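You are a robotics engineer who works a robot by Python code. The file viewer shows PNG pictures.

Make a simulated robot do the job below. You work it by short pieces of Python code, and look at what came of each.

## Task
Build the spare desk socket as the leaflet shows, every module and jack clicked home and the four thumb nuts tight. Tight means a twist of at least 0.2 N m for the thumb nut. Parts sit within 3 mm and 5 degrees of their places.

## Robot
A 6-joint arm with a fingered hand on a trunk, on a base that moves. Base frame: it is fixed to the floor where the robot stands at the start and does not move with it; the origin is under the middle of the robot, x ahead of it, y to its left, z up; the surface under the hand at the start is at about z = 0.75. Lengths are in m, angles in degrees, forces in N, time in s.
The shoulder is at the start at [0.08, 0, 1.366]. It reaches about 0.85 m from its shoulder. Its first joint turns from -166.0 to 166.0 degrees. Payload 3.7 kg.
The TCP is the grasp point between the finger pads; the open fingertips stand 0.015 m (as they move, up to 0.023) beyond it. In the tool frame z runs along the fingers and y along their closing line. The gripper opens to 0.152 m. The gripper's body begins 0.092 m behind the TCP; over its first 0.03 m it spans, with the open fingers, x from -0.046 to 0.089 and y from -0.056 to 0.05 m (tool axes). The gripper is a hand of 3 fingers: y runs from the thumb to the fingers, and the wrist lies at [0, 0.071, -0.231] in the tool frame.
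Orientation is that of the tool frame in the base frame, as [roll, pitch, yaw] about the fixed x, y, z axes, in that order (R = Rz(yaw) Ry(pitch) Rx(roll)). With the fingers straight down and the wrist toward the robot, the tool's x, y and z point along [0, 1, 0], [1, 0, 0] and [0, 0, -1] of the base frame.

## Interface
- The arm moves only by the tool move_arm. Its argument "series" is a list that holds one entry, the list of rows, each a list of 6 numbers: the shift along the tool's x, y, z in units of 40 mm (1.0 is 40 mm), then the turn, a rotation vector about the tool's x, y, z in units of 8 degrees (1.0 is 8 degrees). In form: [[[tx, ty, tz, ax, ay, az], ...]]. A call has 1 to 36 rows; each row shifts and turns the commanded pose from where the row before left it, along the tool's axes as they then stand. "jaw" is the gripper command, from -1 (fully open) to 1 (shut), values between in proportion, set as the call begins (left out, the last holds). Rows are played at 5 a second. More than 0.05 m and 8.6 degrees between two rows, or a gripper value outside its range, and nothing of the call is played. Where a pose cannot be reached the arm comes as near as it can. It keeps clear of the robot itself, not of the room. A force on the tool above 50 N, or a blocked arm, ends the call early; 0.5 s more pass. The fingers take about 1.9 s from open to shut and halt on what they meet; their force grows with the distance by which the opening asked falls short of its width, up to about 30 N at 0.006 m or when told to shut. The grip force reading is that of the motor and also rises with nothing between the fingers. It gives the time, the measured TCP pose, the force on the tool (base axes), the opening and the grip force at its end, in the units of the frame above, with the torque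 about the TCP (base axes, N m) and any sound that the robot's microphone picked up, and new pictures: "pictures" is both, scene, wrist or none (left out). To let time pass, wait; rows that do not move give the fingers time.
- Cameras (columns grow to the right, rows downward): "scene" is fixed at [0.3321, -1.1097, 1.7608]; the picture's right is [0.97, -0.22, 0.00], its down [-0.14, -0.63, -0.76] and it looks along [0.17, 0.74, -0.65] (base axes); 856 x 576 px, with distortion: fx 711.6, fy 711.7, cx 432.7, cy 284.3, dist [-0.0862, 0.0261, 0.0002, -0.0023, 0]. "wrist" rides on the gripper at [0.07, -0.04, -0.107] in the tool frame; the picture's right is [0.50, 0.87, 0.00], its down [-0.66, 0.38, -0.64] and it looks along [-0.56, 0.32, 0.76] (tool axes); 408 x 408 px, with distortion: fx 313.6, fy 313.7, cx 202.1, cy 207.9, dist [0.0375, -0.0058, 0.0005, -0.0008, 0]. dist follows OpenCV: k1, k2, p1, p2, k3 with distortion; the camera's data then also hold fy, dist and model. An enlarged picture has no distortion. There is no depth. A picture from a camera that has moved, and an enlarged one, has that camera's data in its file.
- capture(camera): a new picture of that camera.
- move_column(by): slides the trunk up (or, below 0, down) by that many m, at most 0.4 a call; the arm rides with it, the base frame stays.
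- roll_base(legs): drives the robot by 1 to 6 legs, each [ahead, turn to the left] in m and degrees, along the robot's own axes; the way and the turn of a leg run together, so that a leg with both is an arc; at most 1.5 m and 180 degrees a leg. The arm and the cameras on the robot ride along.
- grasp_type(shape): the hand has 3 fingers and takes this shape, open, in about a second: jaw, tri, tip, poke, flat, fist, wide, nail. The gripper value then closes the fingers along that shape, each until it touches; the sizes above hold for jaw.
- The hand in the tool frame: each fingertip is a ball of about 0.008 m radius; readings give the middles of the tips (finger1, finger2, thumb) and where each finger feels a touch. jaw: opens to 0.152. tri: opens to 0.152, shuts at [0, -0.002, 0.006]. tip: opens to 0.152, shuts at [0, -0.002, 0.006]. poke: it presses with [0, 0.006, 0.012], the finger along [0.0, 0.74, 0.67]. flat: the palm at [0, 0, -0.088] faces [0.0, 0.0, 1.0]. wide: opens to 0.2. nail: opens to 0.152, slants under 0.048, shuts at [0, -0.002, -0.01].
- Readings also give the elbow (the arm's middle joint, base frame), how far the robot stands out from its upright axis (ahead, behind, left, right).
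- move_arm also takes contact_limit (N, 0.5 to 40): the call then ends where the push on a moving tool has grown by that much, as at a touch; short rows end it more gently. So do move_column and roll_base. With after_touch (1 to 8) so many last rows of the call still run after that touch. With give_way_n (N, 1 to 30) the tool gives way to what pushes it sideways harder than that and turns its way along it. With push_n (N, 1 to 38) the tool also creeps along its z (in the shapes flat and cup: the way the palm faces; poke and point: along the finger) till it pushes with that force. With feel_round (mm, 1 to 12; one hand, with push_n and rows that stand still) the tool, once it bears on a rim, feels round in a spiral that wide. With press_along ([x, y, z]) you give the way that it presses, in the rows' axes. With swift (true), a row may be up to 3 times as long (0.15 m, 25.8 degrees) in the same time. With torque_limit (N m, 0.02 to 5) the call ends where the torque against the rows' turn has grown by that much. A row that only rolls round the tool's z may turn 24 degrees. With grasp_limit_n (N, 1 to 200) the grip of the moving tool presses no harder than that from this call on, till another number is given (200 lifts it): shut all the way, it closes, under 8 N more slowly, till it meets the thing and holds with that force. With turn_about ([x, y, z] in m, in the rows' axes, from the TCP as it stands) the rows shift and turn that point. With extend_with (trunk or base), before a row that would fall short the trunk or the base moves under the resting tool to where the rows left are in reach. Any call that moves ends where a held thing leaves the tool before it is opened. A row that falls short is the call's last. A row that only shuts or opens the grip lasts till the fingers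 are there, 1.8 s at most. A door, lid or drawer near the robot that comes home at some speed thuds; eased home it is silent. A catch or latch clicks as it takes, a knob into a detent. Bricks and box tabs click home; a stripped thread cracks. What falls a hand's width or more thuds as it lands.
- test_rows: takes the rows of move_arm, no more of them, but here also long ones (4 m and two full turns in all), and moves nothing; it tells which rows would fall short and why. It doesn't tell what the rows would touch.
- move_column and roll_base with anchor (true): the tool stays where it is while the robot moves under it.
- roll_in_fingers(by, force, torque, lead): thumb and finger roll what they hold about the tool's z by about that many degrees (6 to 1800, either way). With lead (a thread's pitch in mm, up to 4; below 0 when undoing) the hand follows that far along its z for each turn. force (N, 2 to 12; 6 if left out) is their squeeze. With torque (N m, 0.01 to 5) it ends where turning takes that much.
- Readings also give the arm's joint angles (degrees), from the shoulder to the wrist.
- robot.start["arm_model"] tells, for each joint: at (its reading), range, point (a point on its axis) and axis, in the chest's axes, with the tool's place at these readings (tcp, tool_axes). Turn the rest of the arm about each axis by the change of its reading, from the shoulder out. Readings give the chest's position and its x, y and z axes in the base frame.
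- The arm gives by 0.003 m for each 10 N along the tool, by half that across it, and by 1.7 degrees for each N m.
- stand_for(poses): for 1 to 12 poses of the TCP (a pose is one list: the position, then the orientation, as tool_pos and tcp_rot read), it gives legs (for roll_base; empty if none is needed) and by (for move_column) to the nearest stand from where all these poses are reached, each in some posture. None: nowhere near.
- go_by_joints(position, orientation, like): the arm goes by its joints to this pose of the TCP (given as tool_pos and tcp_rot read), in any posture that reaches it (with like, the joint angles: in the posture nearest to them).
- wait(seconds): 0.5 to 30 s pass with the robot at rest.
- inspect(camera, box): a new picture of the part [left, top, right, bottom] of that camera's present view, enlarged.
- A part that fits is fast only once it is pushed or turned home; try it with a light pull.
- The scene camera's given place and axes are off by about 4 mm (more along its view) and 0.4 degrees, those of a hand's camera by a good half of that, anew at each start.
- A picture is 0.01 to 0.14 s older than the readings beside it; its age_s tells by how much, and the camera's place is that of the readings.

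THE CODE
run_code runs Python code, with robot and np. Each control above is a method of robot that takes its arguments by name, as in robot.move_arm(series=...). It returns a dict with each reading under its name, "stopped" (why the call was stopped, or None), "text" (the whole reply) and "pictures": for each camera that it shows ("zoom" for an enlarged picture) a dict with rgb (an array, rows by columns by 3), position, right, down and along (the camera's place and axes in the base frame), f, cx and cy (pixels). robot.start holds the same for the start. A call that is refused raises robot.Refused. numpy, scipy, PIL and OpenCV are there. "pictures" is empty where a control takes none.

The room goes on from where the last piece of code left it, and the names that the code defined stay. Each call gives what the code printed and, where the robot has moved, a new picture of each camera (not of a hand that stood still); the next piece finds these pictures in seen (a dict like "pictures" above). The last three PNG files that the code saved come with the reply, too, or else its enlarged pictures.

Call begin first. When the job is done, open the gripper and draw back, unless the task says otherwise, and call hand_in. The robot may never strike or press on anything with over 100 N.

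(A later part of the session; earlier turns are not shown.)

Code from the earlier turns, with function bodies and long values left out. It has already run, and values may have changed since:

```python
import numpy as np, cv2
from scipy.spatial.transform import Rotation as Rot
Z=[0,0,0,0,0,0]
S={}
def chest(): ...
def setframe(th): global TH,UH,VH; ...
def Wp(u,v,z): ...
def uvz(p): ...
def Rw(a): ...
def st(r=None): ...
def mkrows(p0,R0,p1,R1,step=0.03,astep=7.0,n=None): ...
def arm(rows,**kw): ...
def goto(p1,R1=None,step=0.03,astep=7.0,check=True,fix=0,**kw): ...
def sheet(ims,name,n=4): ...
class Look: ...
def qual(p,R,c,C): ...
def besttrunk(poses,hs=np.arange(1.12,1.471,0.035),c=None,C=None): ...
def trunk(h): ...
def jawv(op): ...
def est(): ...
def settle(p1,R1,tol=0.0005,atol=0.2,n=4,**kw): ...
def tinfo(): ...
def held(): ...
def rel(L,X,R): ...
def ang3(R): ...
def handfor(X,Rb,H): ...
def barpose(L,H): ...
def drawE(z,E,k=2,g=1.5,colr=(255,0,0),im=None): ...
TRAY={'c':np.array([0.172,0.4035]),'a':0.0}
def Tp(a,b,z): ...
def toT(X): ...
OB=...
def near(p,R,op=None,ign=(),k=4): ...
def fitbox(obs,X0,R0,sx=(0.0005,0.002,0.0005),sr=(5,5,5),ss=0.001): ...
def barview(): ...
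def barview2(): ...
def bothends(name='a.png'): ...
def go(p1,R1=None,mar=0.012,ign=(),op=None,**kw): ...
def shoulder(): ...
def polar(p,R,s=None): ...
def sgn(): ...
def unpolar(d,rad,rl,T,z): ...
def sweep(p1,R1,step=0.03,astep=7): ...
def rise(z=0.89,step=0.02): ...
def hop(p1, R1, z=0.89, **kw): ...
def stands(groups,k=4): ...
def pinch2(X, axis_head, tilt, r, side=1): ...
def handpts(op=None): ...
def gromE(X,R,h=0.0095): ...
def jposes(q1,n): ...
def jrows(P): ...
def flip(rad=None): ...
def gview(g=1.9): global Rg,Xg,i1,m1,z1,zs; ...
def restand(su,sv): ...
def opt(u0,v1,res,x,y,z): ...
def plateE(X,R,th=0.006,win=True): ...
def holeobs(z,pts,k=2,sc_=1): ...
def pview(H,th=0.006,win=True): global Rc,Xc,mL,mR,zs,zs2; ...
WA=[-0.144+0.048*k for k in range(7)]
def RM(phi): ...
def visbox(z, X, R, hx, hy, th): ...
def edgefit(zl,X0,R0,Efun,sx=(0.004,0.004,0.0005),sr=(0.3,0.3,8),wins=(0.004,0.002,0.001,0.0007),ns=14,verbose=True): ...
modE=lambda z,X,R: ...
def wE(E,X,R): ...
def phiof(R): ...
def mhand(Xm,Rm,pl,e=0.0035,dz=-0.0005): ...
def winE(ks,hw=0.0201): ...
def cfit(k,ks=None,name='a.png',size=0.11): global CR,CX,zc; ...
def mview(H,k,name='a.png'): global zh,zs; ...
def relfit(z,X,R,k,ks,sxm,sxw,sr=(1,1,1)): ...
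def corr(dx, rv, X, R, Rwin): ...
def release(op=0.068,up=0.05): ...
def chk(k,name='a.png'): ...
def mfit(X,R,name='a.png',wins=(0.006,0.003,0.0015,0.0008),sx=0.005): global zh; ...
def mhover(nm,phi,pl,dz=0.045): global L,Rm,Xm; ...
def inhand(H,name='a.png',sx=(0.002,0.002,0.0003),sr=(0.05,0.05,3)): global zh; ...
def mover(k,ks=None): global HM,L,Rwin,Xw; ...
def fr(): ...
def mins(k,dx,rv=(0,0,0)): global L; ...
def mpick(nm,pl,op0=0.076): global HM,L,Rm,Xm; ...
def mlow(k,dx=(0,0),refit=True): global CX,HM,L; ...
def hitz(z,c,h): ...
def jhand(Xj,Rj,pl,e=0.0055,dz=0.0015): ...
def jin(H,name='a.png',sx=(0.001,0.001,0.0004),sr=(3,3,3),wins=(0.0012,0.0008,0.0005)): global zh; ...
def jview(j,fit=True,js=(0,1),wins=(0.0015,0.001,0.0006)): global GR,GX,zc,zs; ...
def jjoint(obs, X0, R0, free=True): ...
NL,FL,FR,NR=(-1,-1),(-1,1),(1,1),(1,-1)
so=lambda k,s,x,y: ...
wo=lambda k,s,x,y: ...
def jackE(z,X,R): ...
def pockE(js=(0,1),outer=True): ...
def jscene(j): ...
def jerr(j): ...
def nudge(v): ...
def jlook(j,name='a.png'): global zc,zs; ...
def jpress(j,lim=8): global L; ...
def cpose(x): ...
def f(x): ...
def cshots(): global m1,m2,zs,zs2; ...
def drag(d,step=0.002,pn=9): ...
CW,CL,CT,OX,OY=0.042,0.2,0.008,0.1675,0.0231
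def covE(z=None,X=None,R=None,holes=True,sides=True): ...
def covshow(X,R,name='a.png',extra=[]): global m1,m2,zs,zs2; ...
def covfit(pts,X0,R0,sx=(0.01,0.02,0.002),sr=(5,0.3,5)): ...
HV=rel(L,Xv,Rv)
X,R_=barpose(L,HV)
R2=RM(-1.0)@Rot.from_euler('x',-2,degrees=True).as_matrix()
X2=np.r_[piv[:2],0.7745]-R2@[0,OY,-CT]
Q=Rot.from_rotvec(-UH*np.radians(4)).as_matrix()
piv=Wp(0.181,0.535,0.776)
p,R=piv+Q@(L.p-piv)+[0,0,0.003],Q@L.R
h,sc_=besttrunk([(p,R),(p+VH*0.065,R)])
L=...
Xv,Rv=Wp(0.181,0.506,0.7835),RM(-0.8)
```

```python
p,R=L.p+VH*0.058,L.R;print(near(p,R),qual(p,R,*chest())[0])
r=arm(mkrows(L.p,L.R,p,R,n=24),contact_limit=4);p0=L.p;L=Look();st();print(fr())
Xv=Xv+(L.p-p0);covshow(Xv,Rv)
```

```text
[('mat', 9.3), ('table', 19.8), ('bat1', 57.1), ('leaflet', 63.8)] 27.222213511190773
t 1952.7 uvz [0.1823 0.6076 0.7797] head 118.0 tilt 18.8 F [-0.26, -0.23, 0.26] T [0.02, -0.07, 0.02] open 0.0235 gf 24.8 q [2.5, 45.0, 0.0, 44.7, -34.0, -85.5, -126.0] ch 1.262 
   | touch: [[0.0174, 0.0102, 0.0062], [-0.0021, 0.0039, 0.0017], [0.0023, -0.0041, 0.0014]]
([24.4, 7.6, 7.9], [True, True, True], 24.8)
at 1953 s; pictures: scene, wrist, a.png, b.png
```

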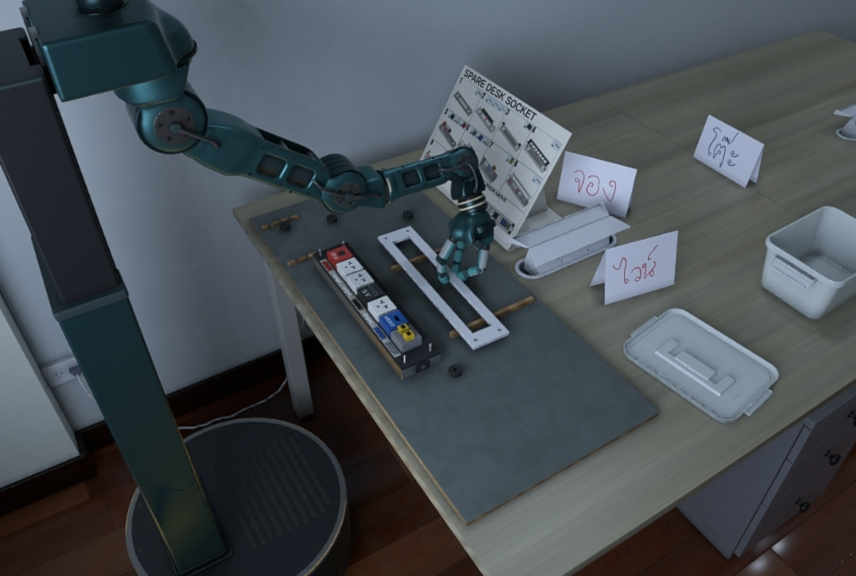

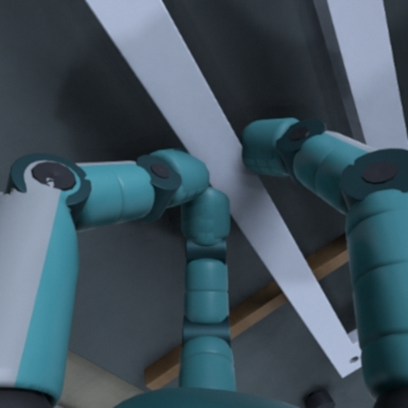

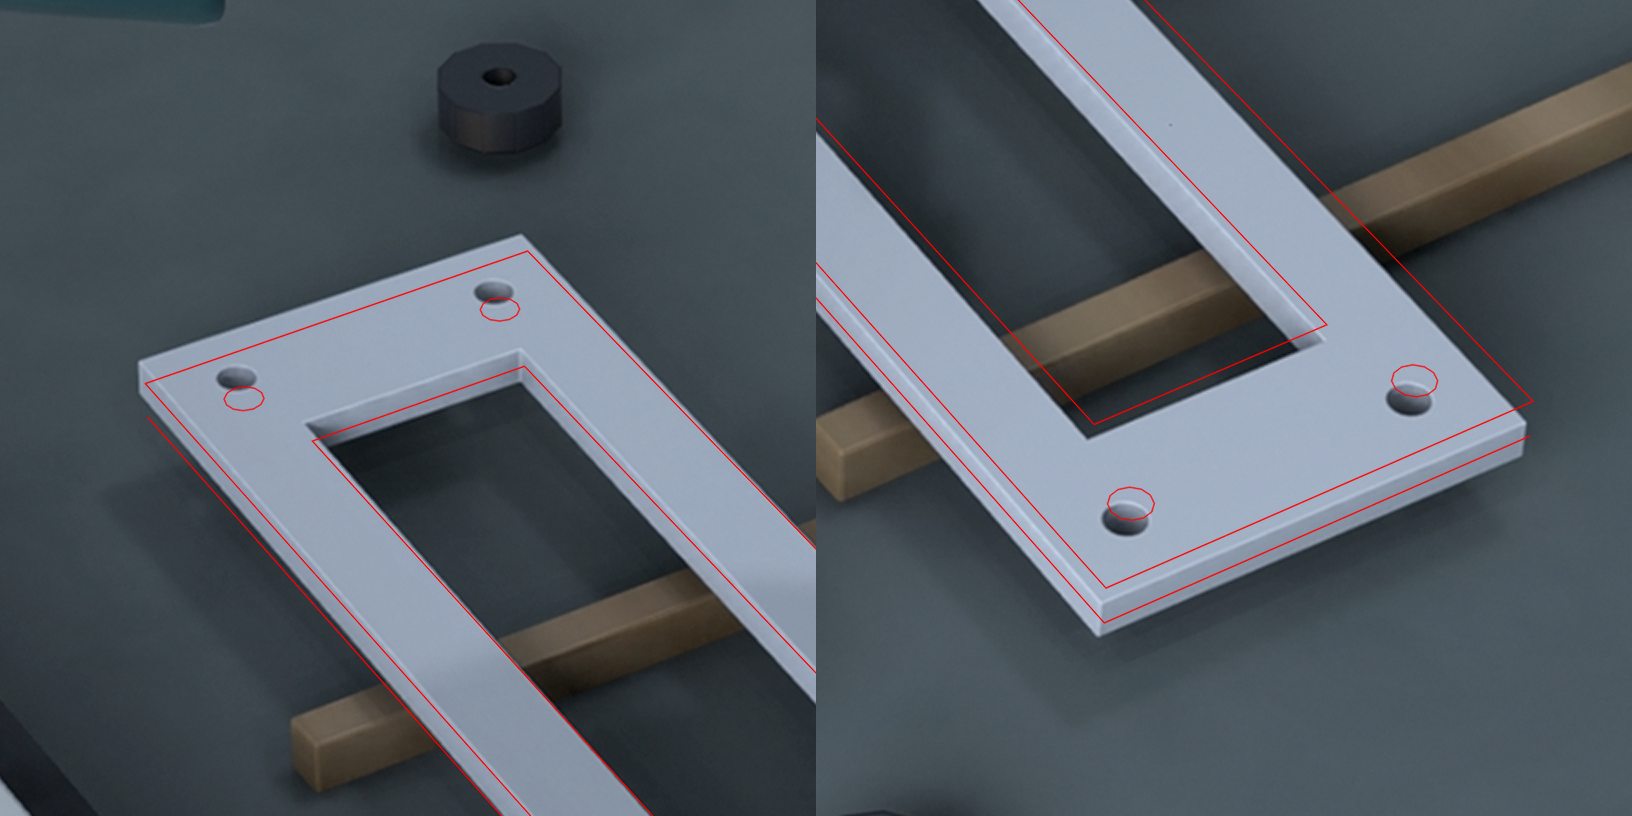

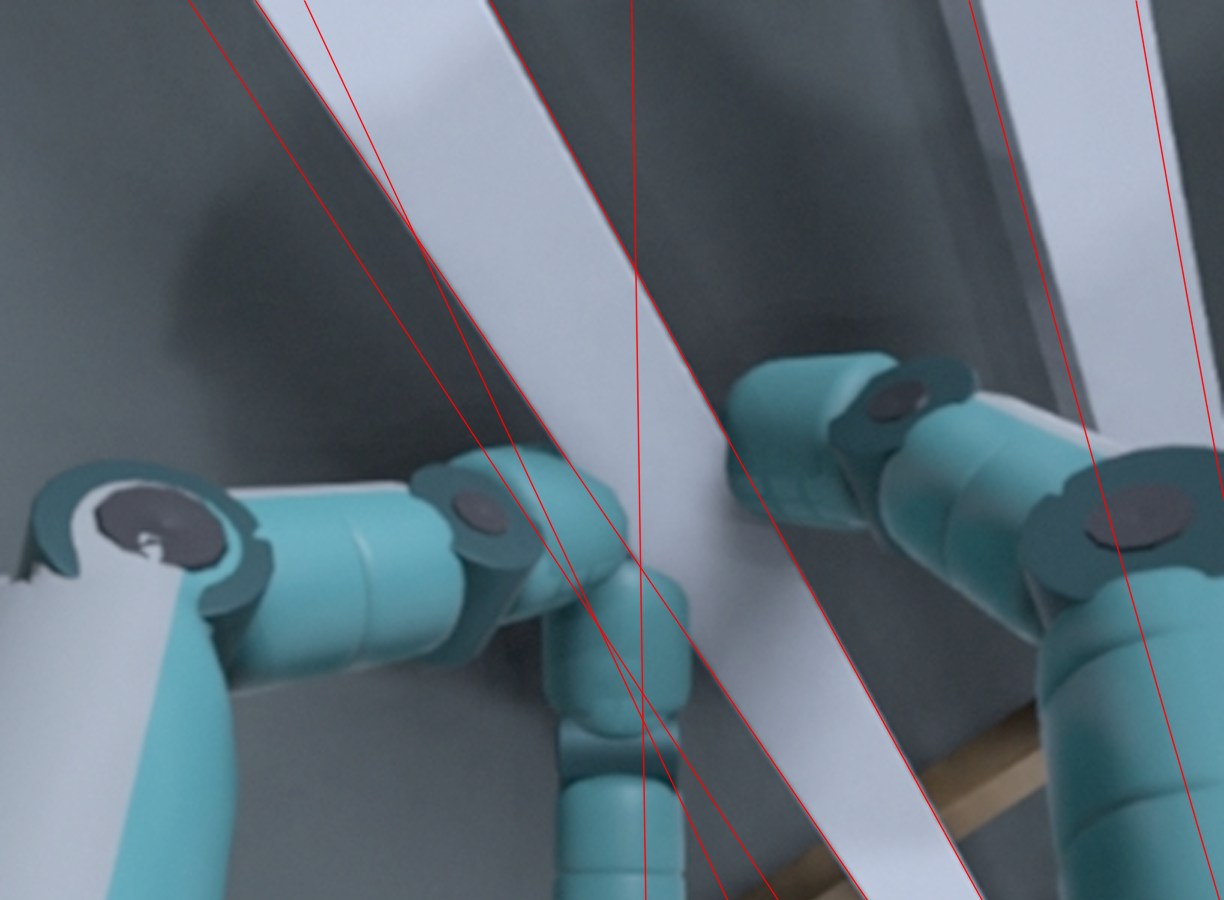

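```python
piv=Wp(0.181,0.596,0.778);Q=Rot.from_rotvec(UH*np.radians(3)).as_matrix()
p,R=piv+Q@(L.p-piv)-[0,0,0.0012],Q@L.R;print(near(p,R,0.04))
r=arm(mkrows(L.p,L.R,p,R,n=5),contact_limit=3);st()
arm([Z]*5,jaw=jawv(0.040));st();print(fr())
p,R=est();r=goto(p+[0,0,0.025],R,step=0.004,check=False,contact_limit=2);assert not r['stopped']
OB['cover']=(0.181,0.566,-0.8,0.2,0.042,0.781)
go(Wp(0.181,0.56,0.87),Rw(120));L=Look();st();Xv,Rv=Wp(0.181,0.565,0.7807),RM(-0.9);covshow(Xv,Rv)
```

```text
[('mat', -1.1), ('table', 9.4), ('bat1', 56.0), ('leaflet', 75.7)]
t 1954.0 uvz [0.1819 0.6077 0.7796] head 118.4 tilt 15.9 F [0.0, -0.5, -0.1] T [0.01, -0.02, 0.03] open 0.0235 gf 25.0 q [2.6, 41.7, 0.0, 51.7, -33.6, -86.1, -126.6] ch 1.262 
   | touch: [[0.0171, 0.0099, 0.0063], [-0.0021, 0.0037, 0.0005], [0.0026, -0.0044, 0.0011]]
t 1955.8 uvz [0.1821 0.6079 0.7803] head 118.5 tilt 16.0 F [-0.02, 0.1, 0.06] T [0.03, -0.02, 0.01] open 0.0396 gf 0.0 q [2.6, 41.8, 0.0, 51.6, -33.6, -86.2, -126.7] ch 1.262 
   | touch: [-, -, [-0.0051, -0.0317, 0.0161]]
([28.0, 28.3, 29.3], [False, False, True], 0.0)
t 1959.2 uvz [0.1809 0.5584 0.8696] head 119.9 tilt 0.3 F [0.73, -0.01, -0.42] T [-0.01, -0.04, 0.01] open 0.0398 gf 0.0 q [2.9, 24.9, 0.0, 102.8, -33.8, -101.2, -137.3] ch 1.262
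at 1959 s; pictures: scene, wrist, a.png, b.png
```

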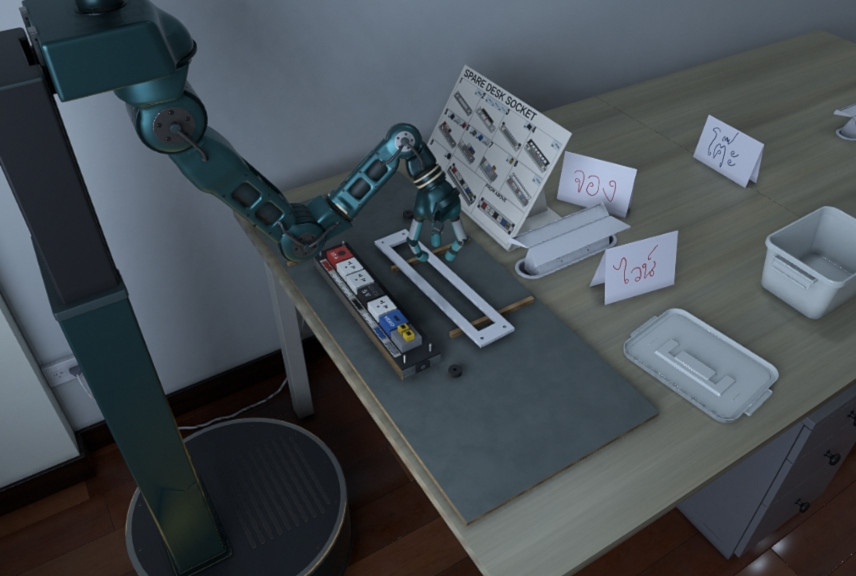

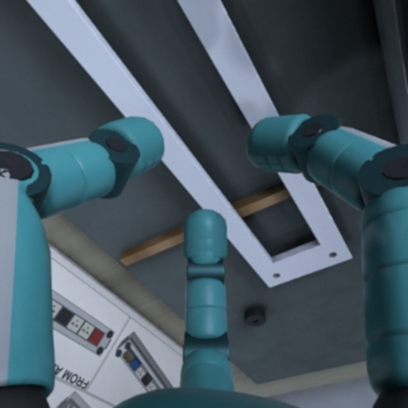

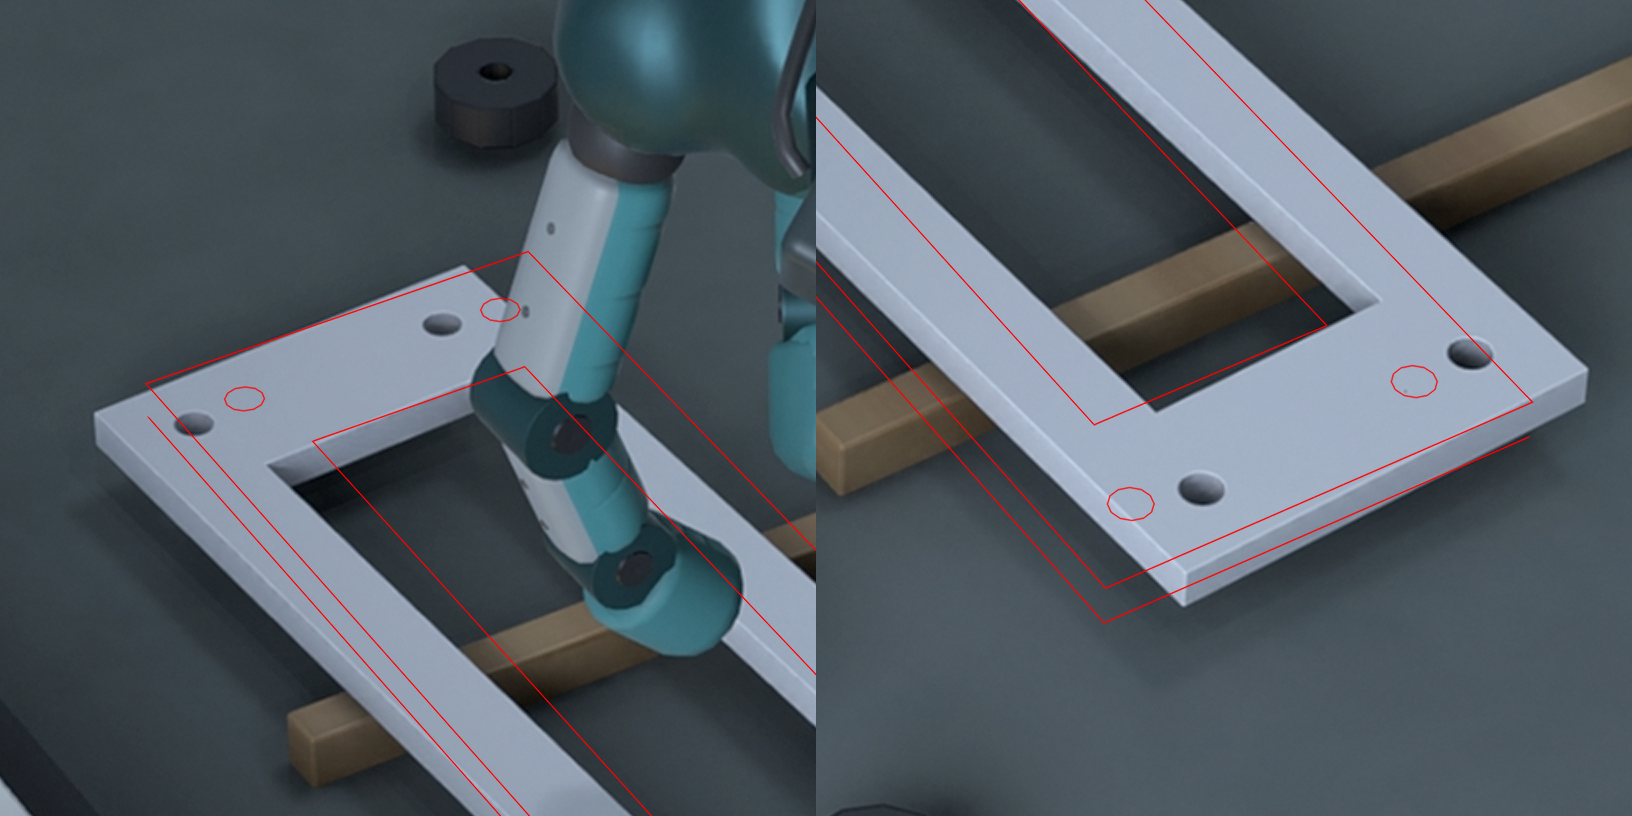

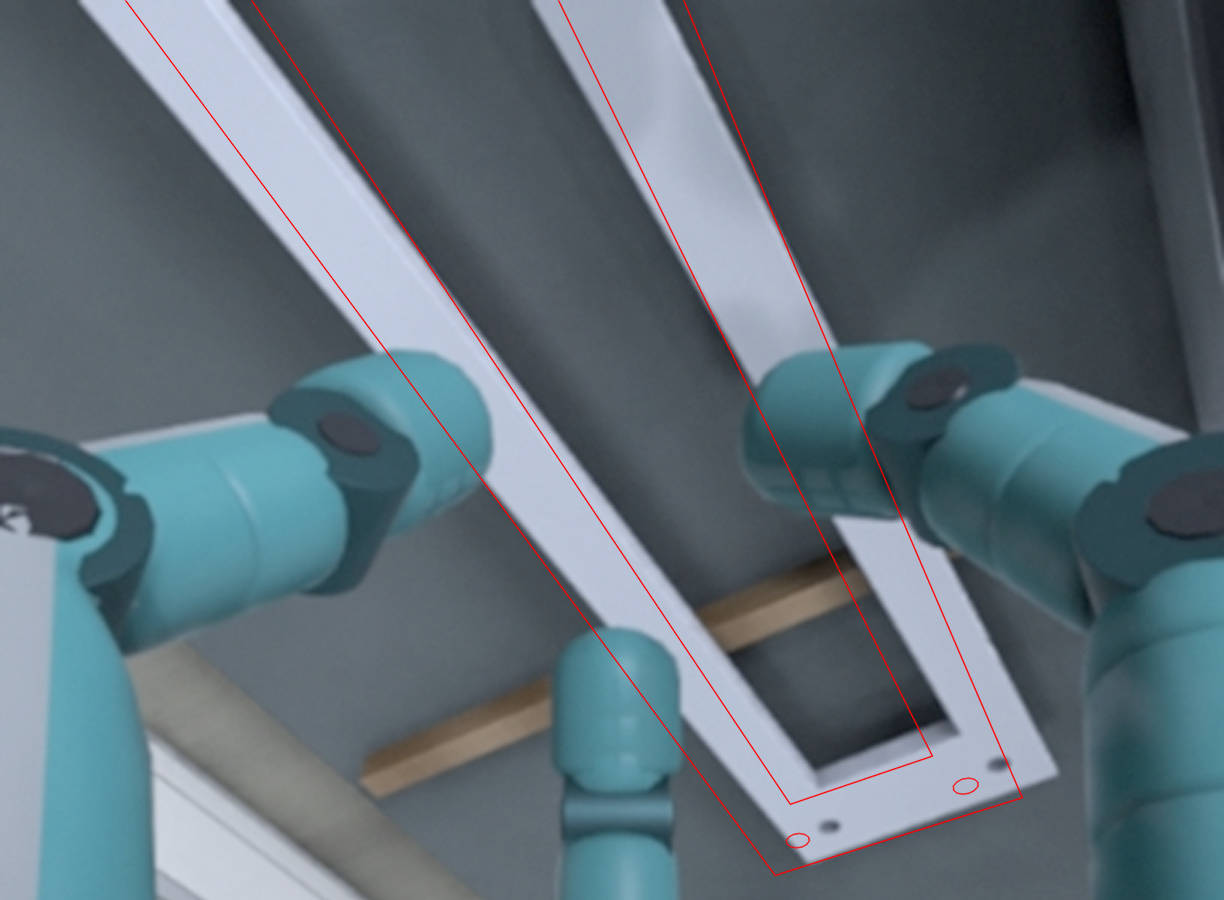

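```python
Xv,Rv=covfit([('L','h',NL,193,423),('L','h',FL,442,324),('L','c',FL,464,265),('L','c',NL,94,412),('L','o',NL,267,464),('R','h',NR,1201,488),('R','h',FR,1470,353),('R','c',NR,1186,572),('R','c',FR,1587,368),('R','b',NR,1184,606),('R','b',FR,1586,402),('R','o',NR,1156,412),('R','o',FR,1381,299),('W','h',FL,829,826),('W','h',NL,999,764),('W','c',FL,808,864),('W','c',NL,1058,773)],Wp(0.181,0.565,0.7807),RM(2.9),sx=(0.01,0.01,0.0003),sr=(0.2,0.05,5));print(uvz(Xv),ang3(Rv))
OB['cover']=(*uvz(Xv)[:2],phiof(Rv),0.2,0.042,0.781);print(S['elbow'])
trunk(1.39);arm([Z]*6,jaw=jawv(0.14))
def chand(X,R_): return X+R_@[0,0.0175,-0.004+0.006],Rw(120+phiof(R_))
p,R=chand(Xv,Rv);print(near(p,R,0.14,k=5),besttrunk([(p,R)]))
go(p+[0,0,0.025],R,mar=0.005);L=settle(p+[0,0,0.025],R,n=3);st();print(S['fingertips'])
zr=L.at(Xv,0.16);zl=L.at(Xv+Rv@[-0.17,0,0],0.11)
Xv,Rv=edgefit([zr,zl],Xv,Rv,lambda z,X,R:covE(z,X,R,False,False),sx=(0.002,0.002,0.0001),sr=(0.05,0.05,0.3),wins=(0.002,0.001),ns=8);print(uvz(Xv),ang3(Rv));covshow(Xv,Rv)
```

```text
res [ 0.7  0.7  0.4  0.6  0.4  0.3 -0.2  0.5  0.2  0.2  0.1 -0.5  0.1 -0.5
 -0.5  0.   1.  -0.4 -0.5  0.4 -0.  -0.1  0.3 -1.1 -1.3  0.4  0.1  1.
 -0.7 -0.2  0.5 -0.9  0.5  0.2 -1.5  0.4  1.5  0.3  0.   0.3  0.   1.2
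 -0. ]
[0.18424292 0.56536286 0.78078978] [0.   0.06 2.83]
[0.3174, -0.005, 0.9686]
[('cover', 5.2), ('mat', 7.0), ('table', 17.5), ('bat1', 20.3), ('carrier', 31.5)] (np.float64(1.3649999999999995), [9.0, 14.0, 20.0, 25.0, 31.0, 37.0, 43.0, 46.0, 35.0, 17.0, -1.0])
settle 2 err uvz mm [-0.7 -0.8 -0.7] rot [-0.1   0.14  0.08]
t 1968.0 uvz [0.1841 0.5834 0.8088] head 122.7 tilt 0.2 F [0.38, -0.06, 0.1] T [-0.01, 0.0, 0.0] open 0.1403 gf 0.1 q [3.4, 23.0, 0.0, 64.1, -35.1, -65.4, -117.2] ch 1.388 
[[0.0682, 0.039, 0.0064], [-0.0687, 0.0394, 0.0058], [-0.0006, -0.0785, 0.0064]]
edgefit n 226 inl 193 shift mm [0.  0.2 0.2] rot [0. 0. 0.]
[0.18427142 0.56557922 0.78096788] [0.01 0.09 2.88]
at 1968 s; pictures: scene, wrist, a.png, b.png
```

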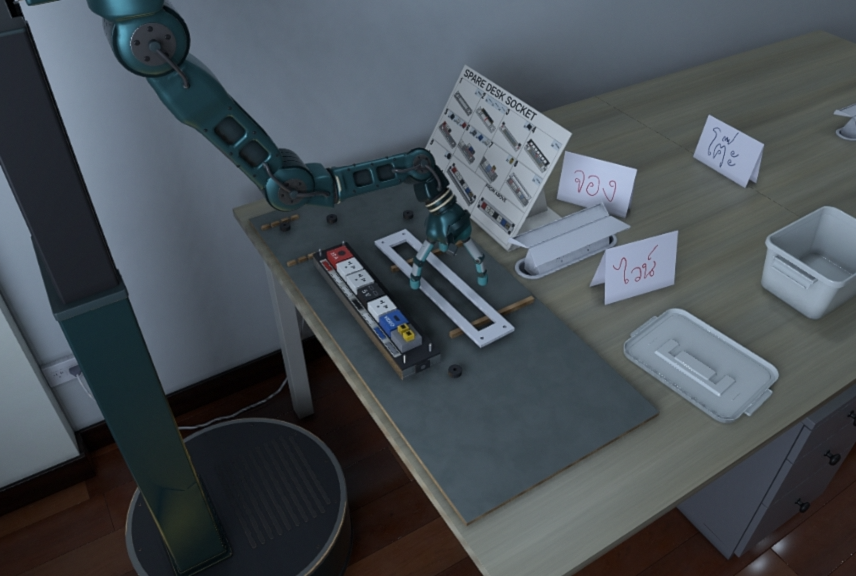

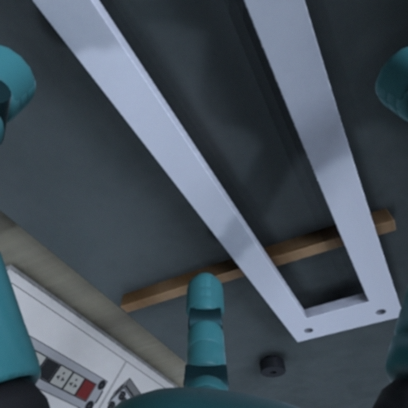

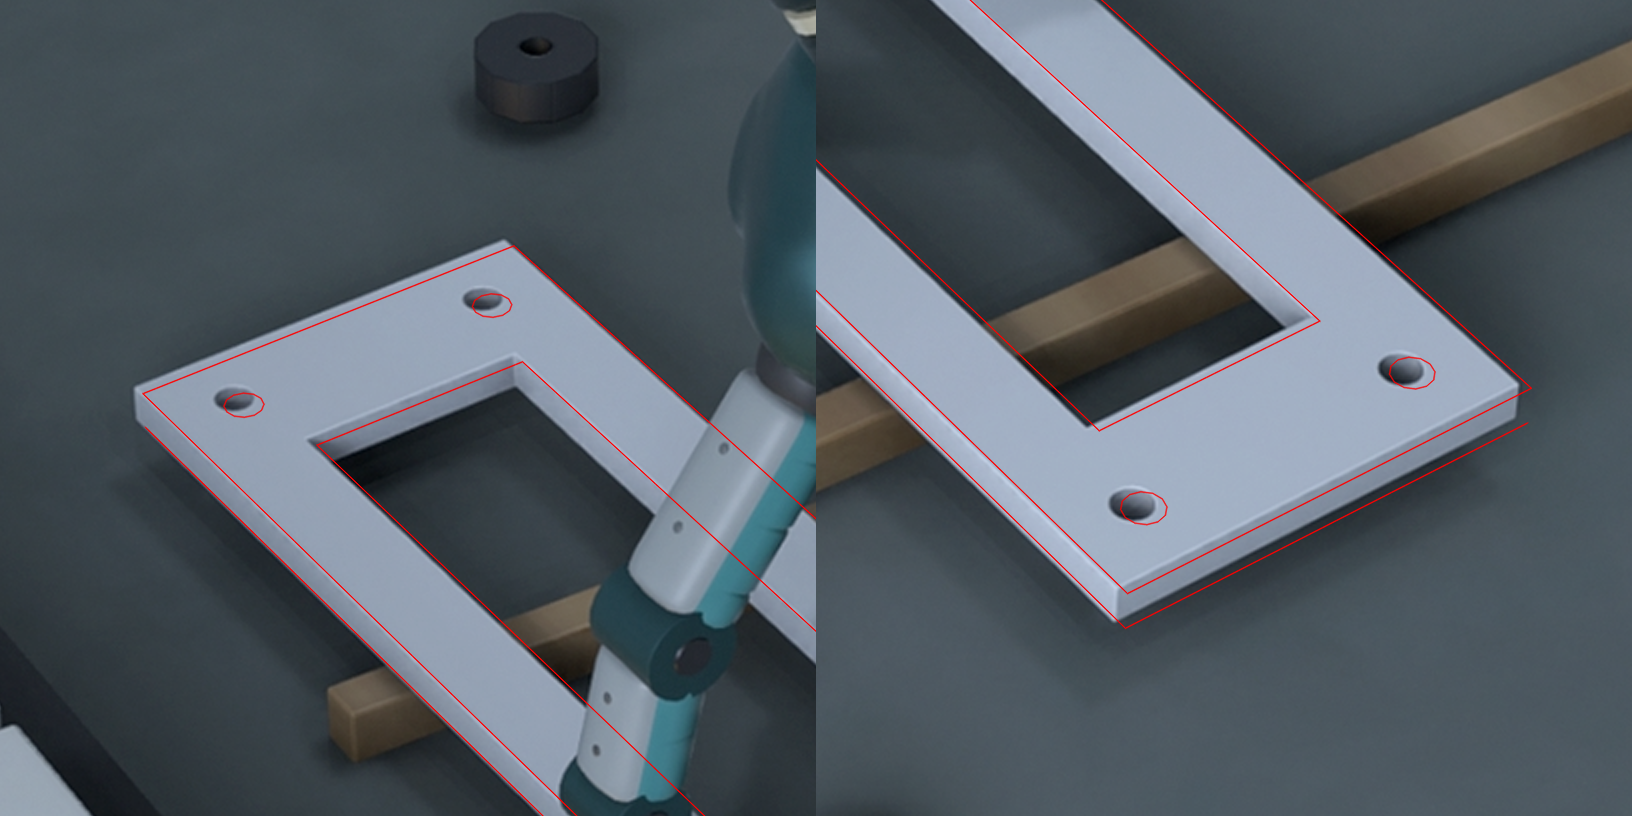

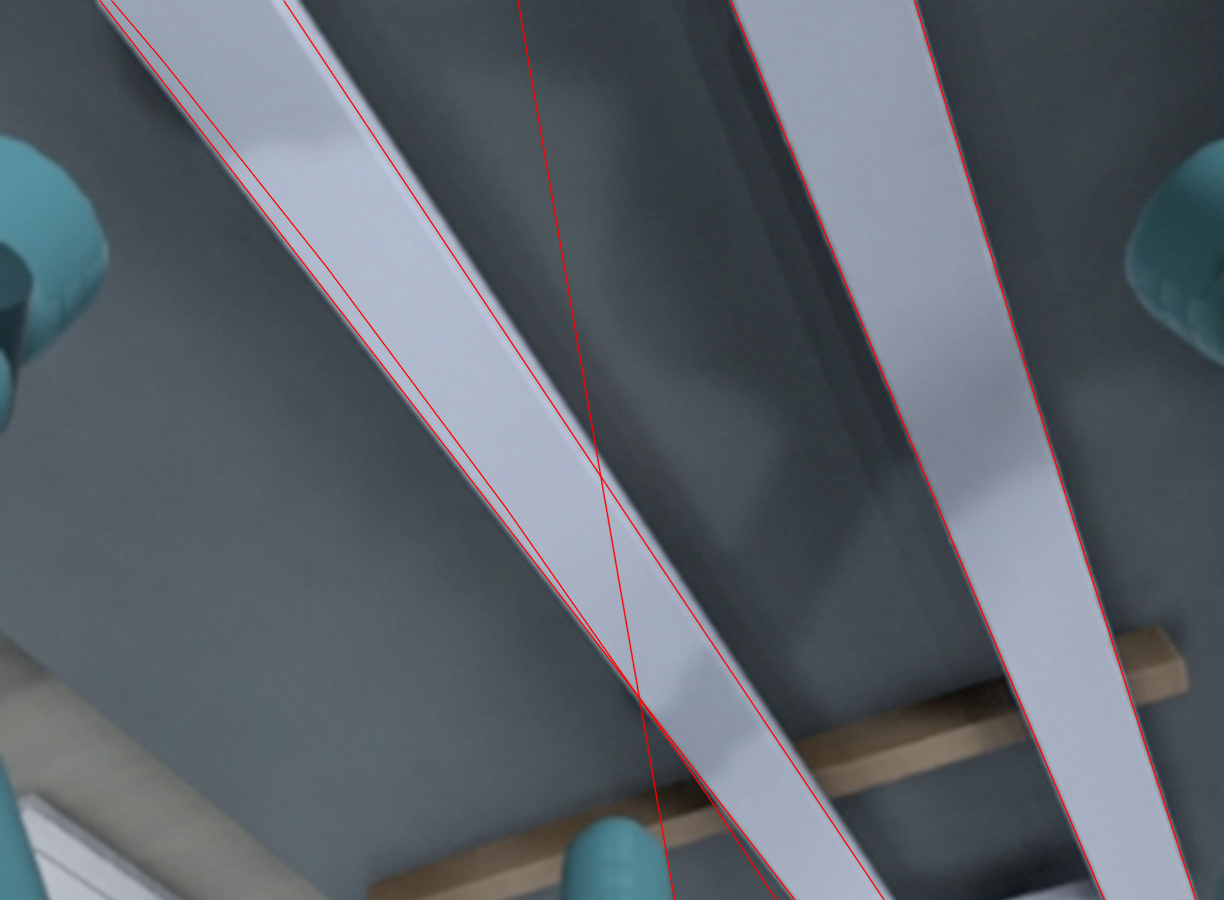

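```python
p,R=chand(Xv,Rv);p=p-[0,0,0.0005]
r=goto(p,R,step=0.005,contact_limit=2,check=False);assert not r['stopped'];L=settle(p,R,n=3,contact_limit=2);st()
for op in(0.126,0.120,0.115,0.110,0.10):
    arm([Z]*3,jaw=jawv(op),grasp_limit_n=16);print(op,fr())
L=Look();st();tinfo();F0=np.array(S['mean force']);assert all(fr()[1])
HV=rel(L,Xv,Rv);del OB['cover']
p,R=est();arm(mkrows(p,R,p+[0,0,0.012],R,n=6));L=Look();st();print(fr(),np.array(S['mean force'])-F0)
def cvfit(H,sx=(0.003,0.003,0.0005),sr=(0.7,0.5,1),wins=(0.004,0.002,0.001)):
    X,R=barpose(L,H);zr=L.at(X,0.14);zl=L.at(X+R@[-0.17,0,0],0.11)
    X,R=edgefit([zr,zl],X,R,lambda z,X,R:covE(z,X,R,False,False),sx=sx,sr=sr,wins=wins,ns=8);print('cover',np.round(toT(X),4),ang3(R));return X,R
Xv,Rv=cvfit(HV);HV=rel(L,Xv,Rv);covshow(Xv,Rv)
```

```text
settle 2 err uvz mm [-0.5  0.2 -1.3] rot [-0.13  0.11  0.17]
t 1972.7 uvz [0.1835 0.5819 0.7833] head 122.7 tilt 0.2 F [0.39, 0.19, -0.06] T [0.0, 0.0, -0.02] open 0.1403 gf 0.0 q [3.4, 24.2, 0.0, 56.6, -37.0, -60.3, -113.0] ch 1.388 
0.126 ([69.9, 70.0, 70.8], [False, False, False], 0.0)
0.12 ([68.1, 66.9, 67.6], [False, False, False], 0.1)
0.115 ([65.2, 66.8, 65.9], [True, False, False], 0.0)
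0.11 ([67.5, 58.4, 59.8], [True, True, True], 2.0)
0.1 ([67.3, 55.3, 56.5], [True, True, True], 15.8)
t 1979.0 uvz [0.1834 0.5821 0.7832] head 122.7 tilt 0.1 F [-0.01, 0.1, 0.04] T [0.0, 0.03, -0.01] open 0.104 gf 16.6 q [3.4, 24.2, 0.0, 56.5, -36.9, -60.2, -113.0] ch 1.388 
   | touch: [[0.0541, 0.0315, 0.0057], [-0.0436, 0.0302, 0.0066], [0.0048, -0.0535, 0.0045]]
  finger 0 touch uvz [0.186  0.5196 0.7777] from ball mm [0.6 4.7 0. ]
  finger 1 touch uvz [0.1343 0.6026 0.7767] from ball mm [ 0.7 -3.9  0.9]
  finger 2 touch uvz [0.2309 0.607  0.779 ] from ball mm [ 0.2 -4.8  0.7]
t 1981.2 uvz [0.1825 0.5841 0.7956] head 122.7 tilt 0.2 F [0.04, -0.06, -1.83] T [-0.04, -0.04, 0.02] open 0.1032 gf 15.4 q [3.3, 23.4, 0.0, 60.8, -35.9, -63.0, -115.2] ch 1.388 
   | touch: [[0.054, 0.0318, 0.006], [-0.0436, 0.0308, 0.0074], [0.0046, -0.0533, 0.0062]]
([67.2, 55.3, 55.9], [True, True, True], 15.4) [ 0.05 -0.16 -1.87]
edgefit n 163 inl 147 shift mm [ 0.  -2.2  0.3] rot [-0.  -0.2  0.2]
cover [0.014  0.1548 0.7943] [-0.01 -0.13  3.06]
at 1981 s; pictures: scene, wrist, a.png, b.png
```

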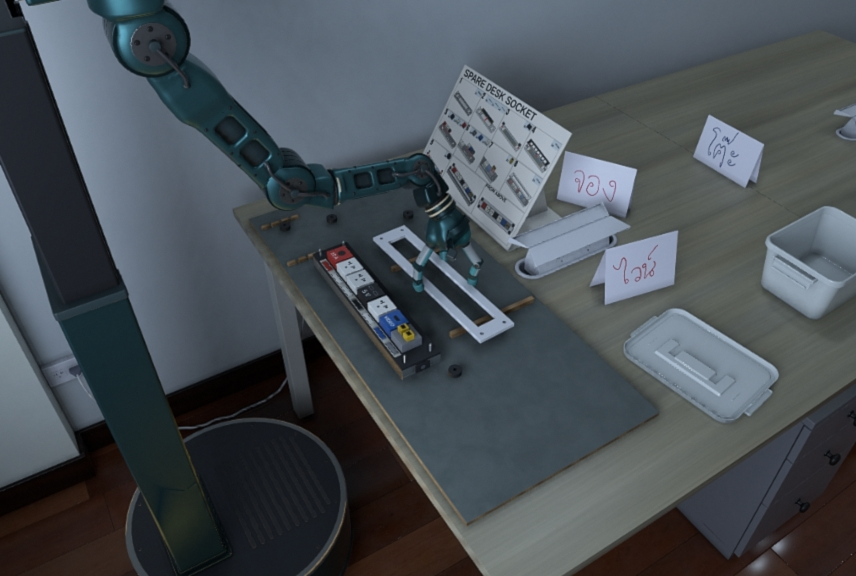

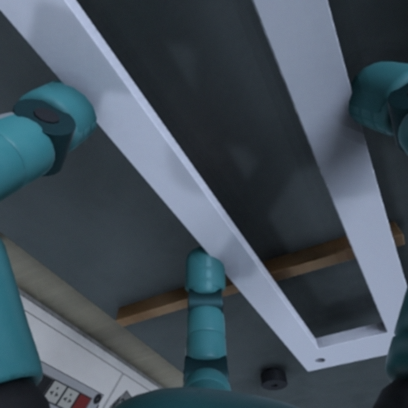

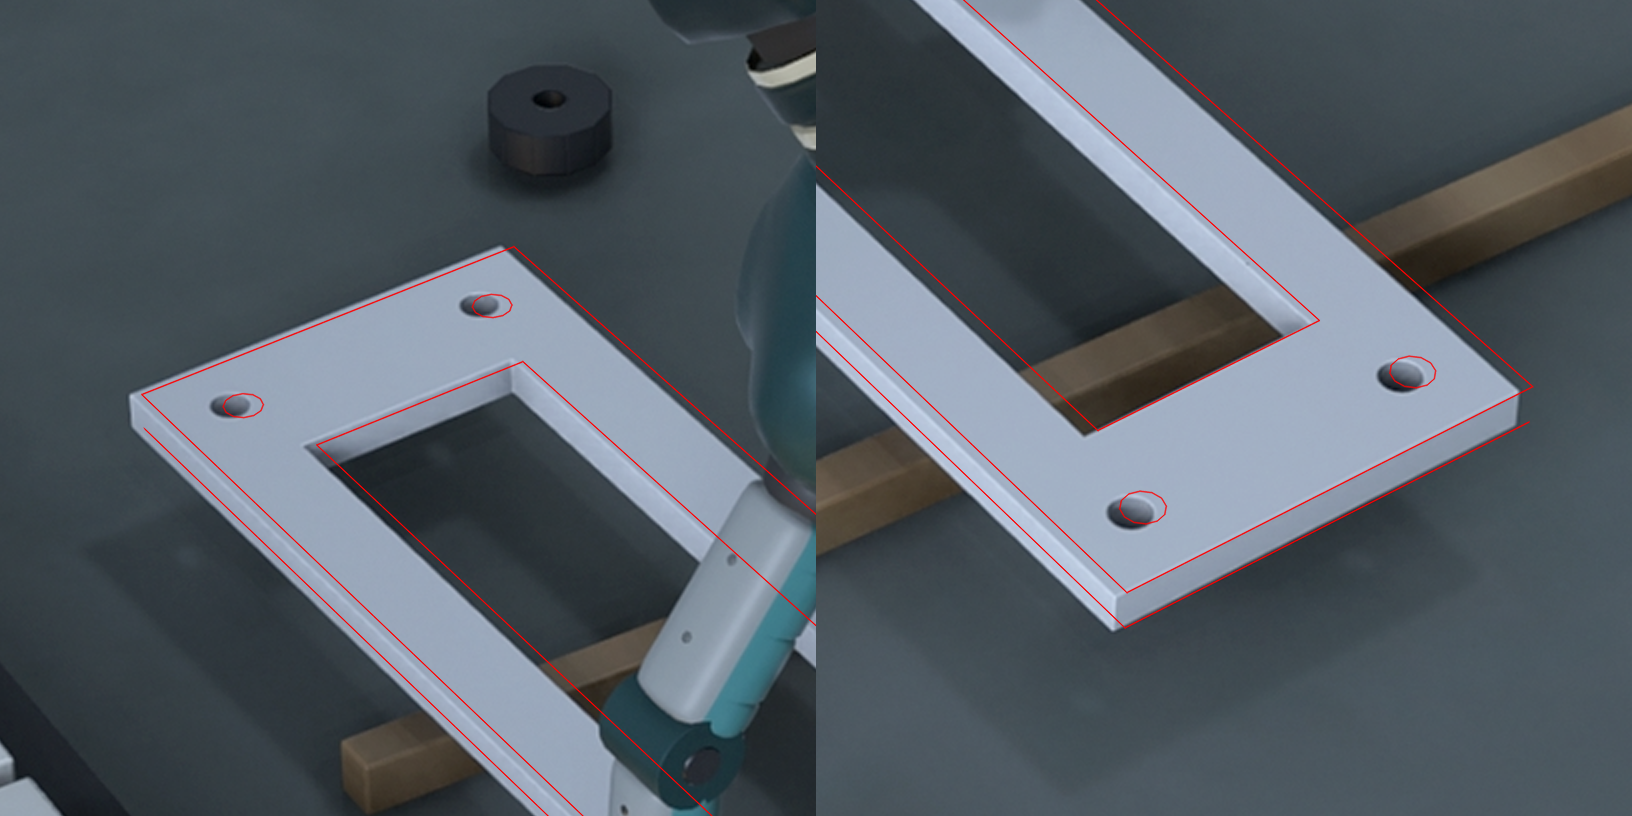

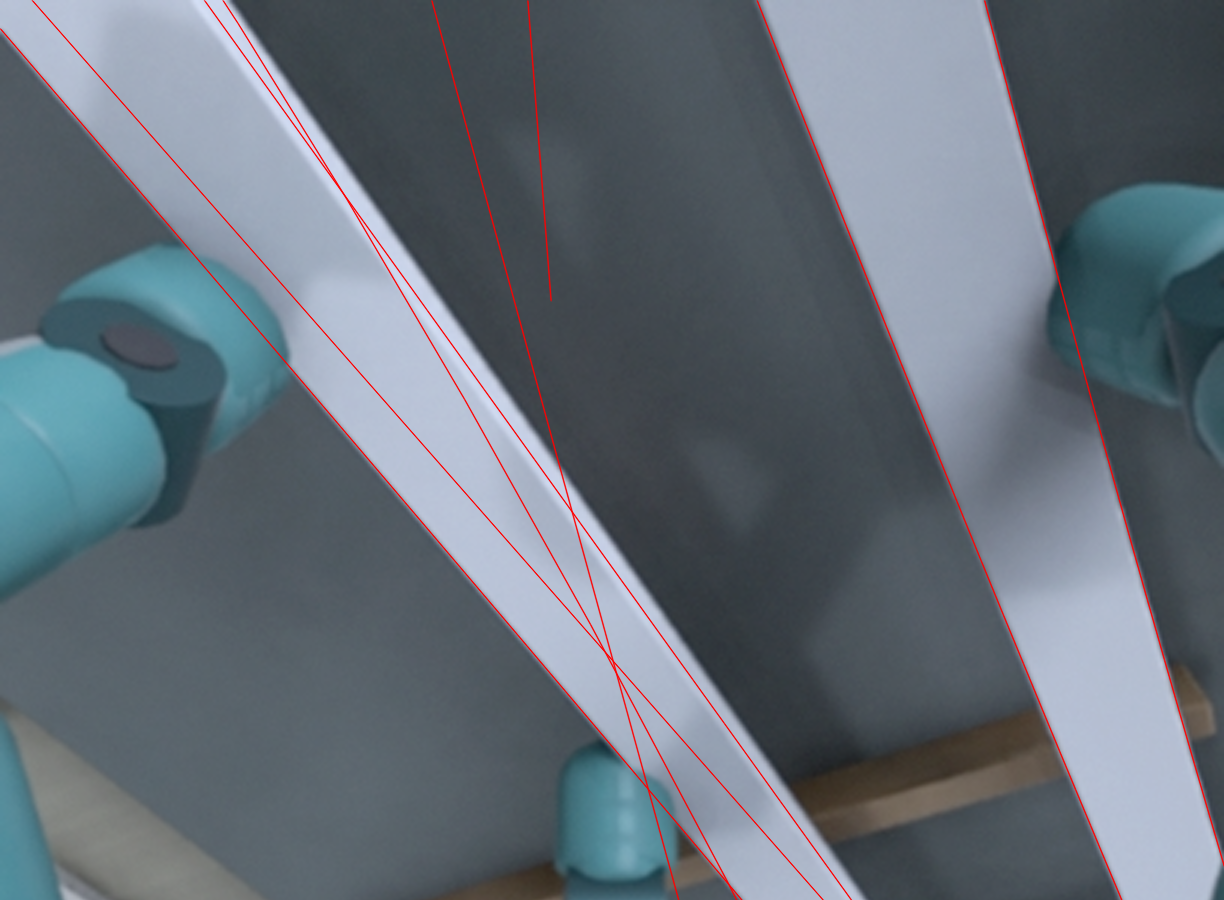

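```python
p,R=est();go(p+[0,0,0.06],R,step=0.012);trunk(1.45)
CX=Tp(0,0,0.795);CR=RM(TRAY['a'])
p,R=handfor(CX+[0,0,0.055],CR,HV);print(polar(p,R)[:3],near(p,R),qual(p-[0,0,0.05],R,*chest())[0])
go(p,R,step=0.015);L=Look();st();print(fr())
p,R=handfor(CX+[0,0,0.042],CR,HV);go(p,R,step=0.005);L=settle(p,R,n=3)
Xv,Rv=cvfit(HV,sx=(0.001,0.001,0.0003),sr=(0.3,0.2,0.3),wins=(0.0015,0.001));HV=rel(L,Xv,Rv)
def asmE():
    E=[]
    for k in range(7):
        P=[CX+CR@[WA[k]+a*0.0213,b*0.0213,0.019] for a,b in(NL,NR,FR,FL)];E+=list(zip(P,P[1:]+P[:1]))
    for a in(-0.186,0.186):
        for b in(-0.028,0.028):
            P=[CX+CR@[a+0.003*np.cos(t),b+0.003*np.sin(t),0] for t in np.linspace(0,2*np.pi,9)];E+=list(zip(P[:-1],P[1:]))+[(CX+CR@[a,b,0],CX+CR@[a,b,0.015])]
    return E
def cvshow():
    X,R=barpose(L,HV);covshow(X,R,extra=asmE())
    zr=L.at(X+R@[-0.03,0,0],0.14);zl=L.at(X+R@[-0.165,0,-0.01],0.11)
    sheet([drawE(z,asmE(),2,im=drawE(z,wE(covE(z,X,R),X,R),2,1.5),colr=(0,255,0)) for z in(zr,zl)],'b.png',2)
    print('cover vs seat',np.round(CR.T@(X-CX)*1000,1),np.round(np.degrees(Rot.from_matrix(CR.T@R).as_rotvec()),2))
    return zr,zl
zr,zl=cvshow()
```

```text
(np.float64(0.3166339507010502), np.float64(-12.50751215095639), np.float64(132.04033065267606)) [('m4', 31.4), ('m2', 31.7), ('m3', 32.6), ('m5', 39.5)] 51.26925824953804
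t 1987.7 uvz [0.1705 0.4288 0.8539] head 119.8 tilt 0.3 F [0.01, -0.04, -1.87] T [-0.05, -0.03, 0.01] open 0.102 gf 14.3 q [2.4, -4.2, 0.0, 97.1, -34.6, -72.4, -117.2] ch 1.449 
   | touch: [[0.0538, 0.0312, 0.0064], [-0.0415, 0.0295, 0.0066], [0.0055, -0.0517, 0.0068]]
([68.0, 54.1, 55.4], [True, True, True], 14.3)
settle 2 err uvz mm [-1.  -0.2 -1. ] rot [-0.01  0.03 -0.16]
edgefit n 196 inl 105 shift mm [0.6 0.3 0.1] rot [-0.5  0.1  0.4]
cover [1.700e-03 5.000e-04 8.381e-01] [-0.45  0.06  0.45]
cover vs seat [ 1.7  0.5 43.1] [-0.45  0.05  0.55]
at 1992 s; pictures: scene, wrist, a.png, b.png
```

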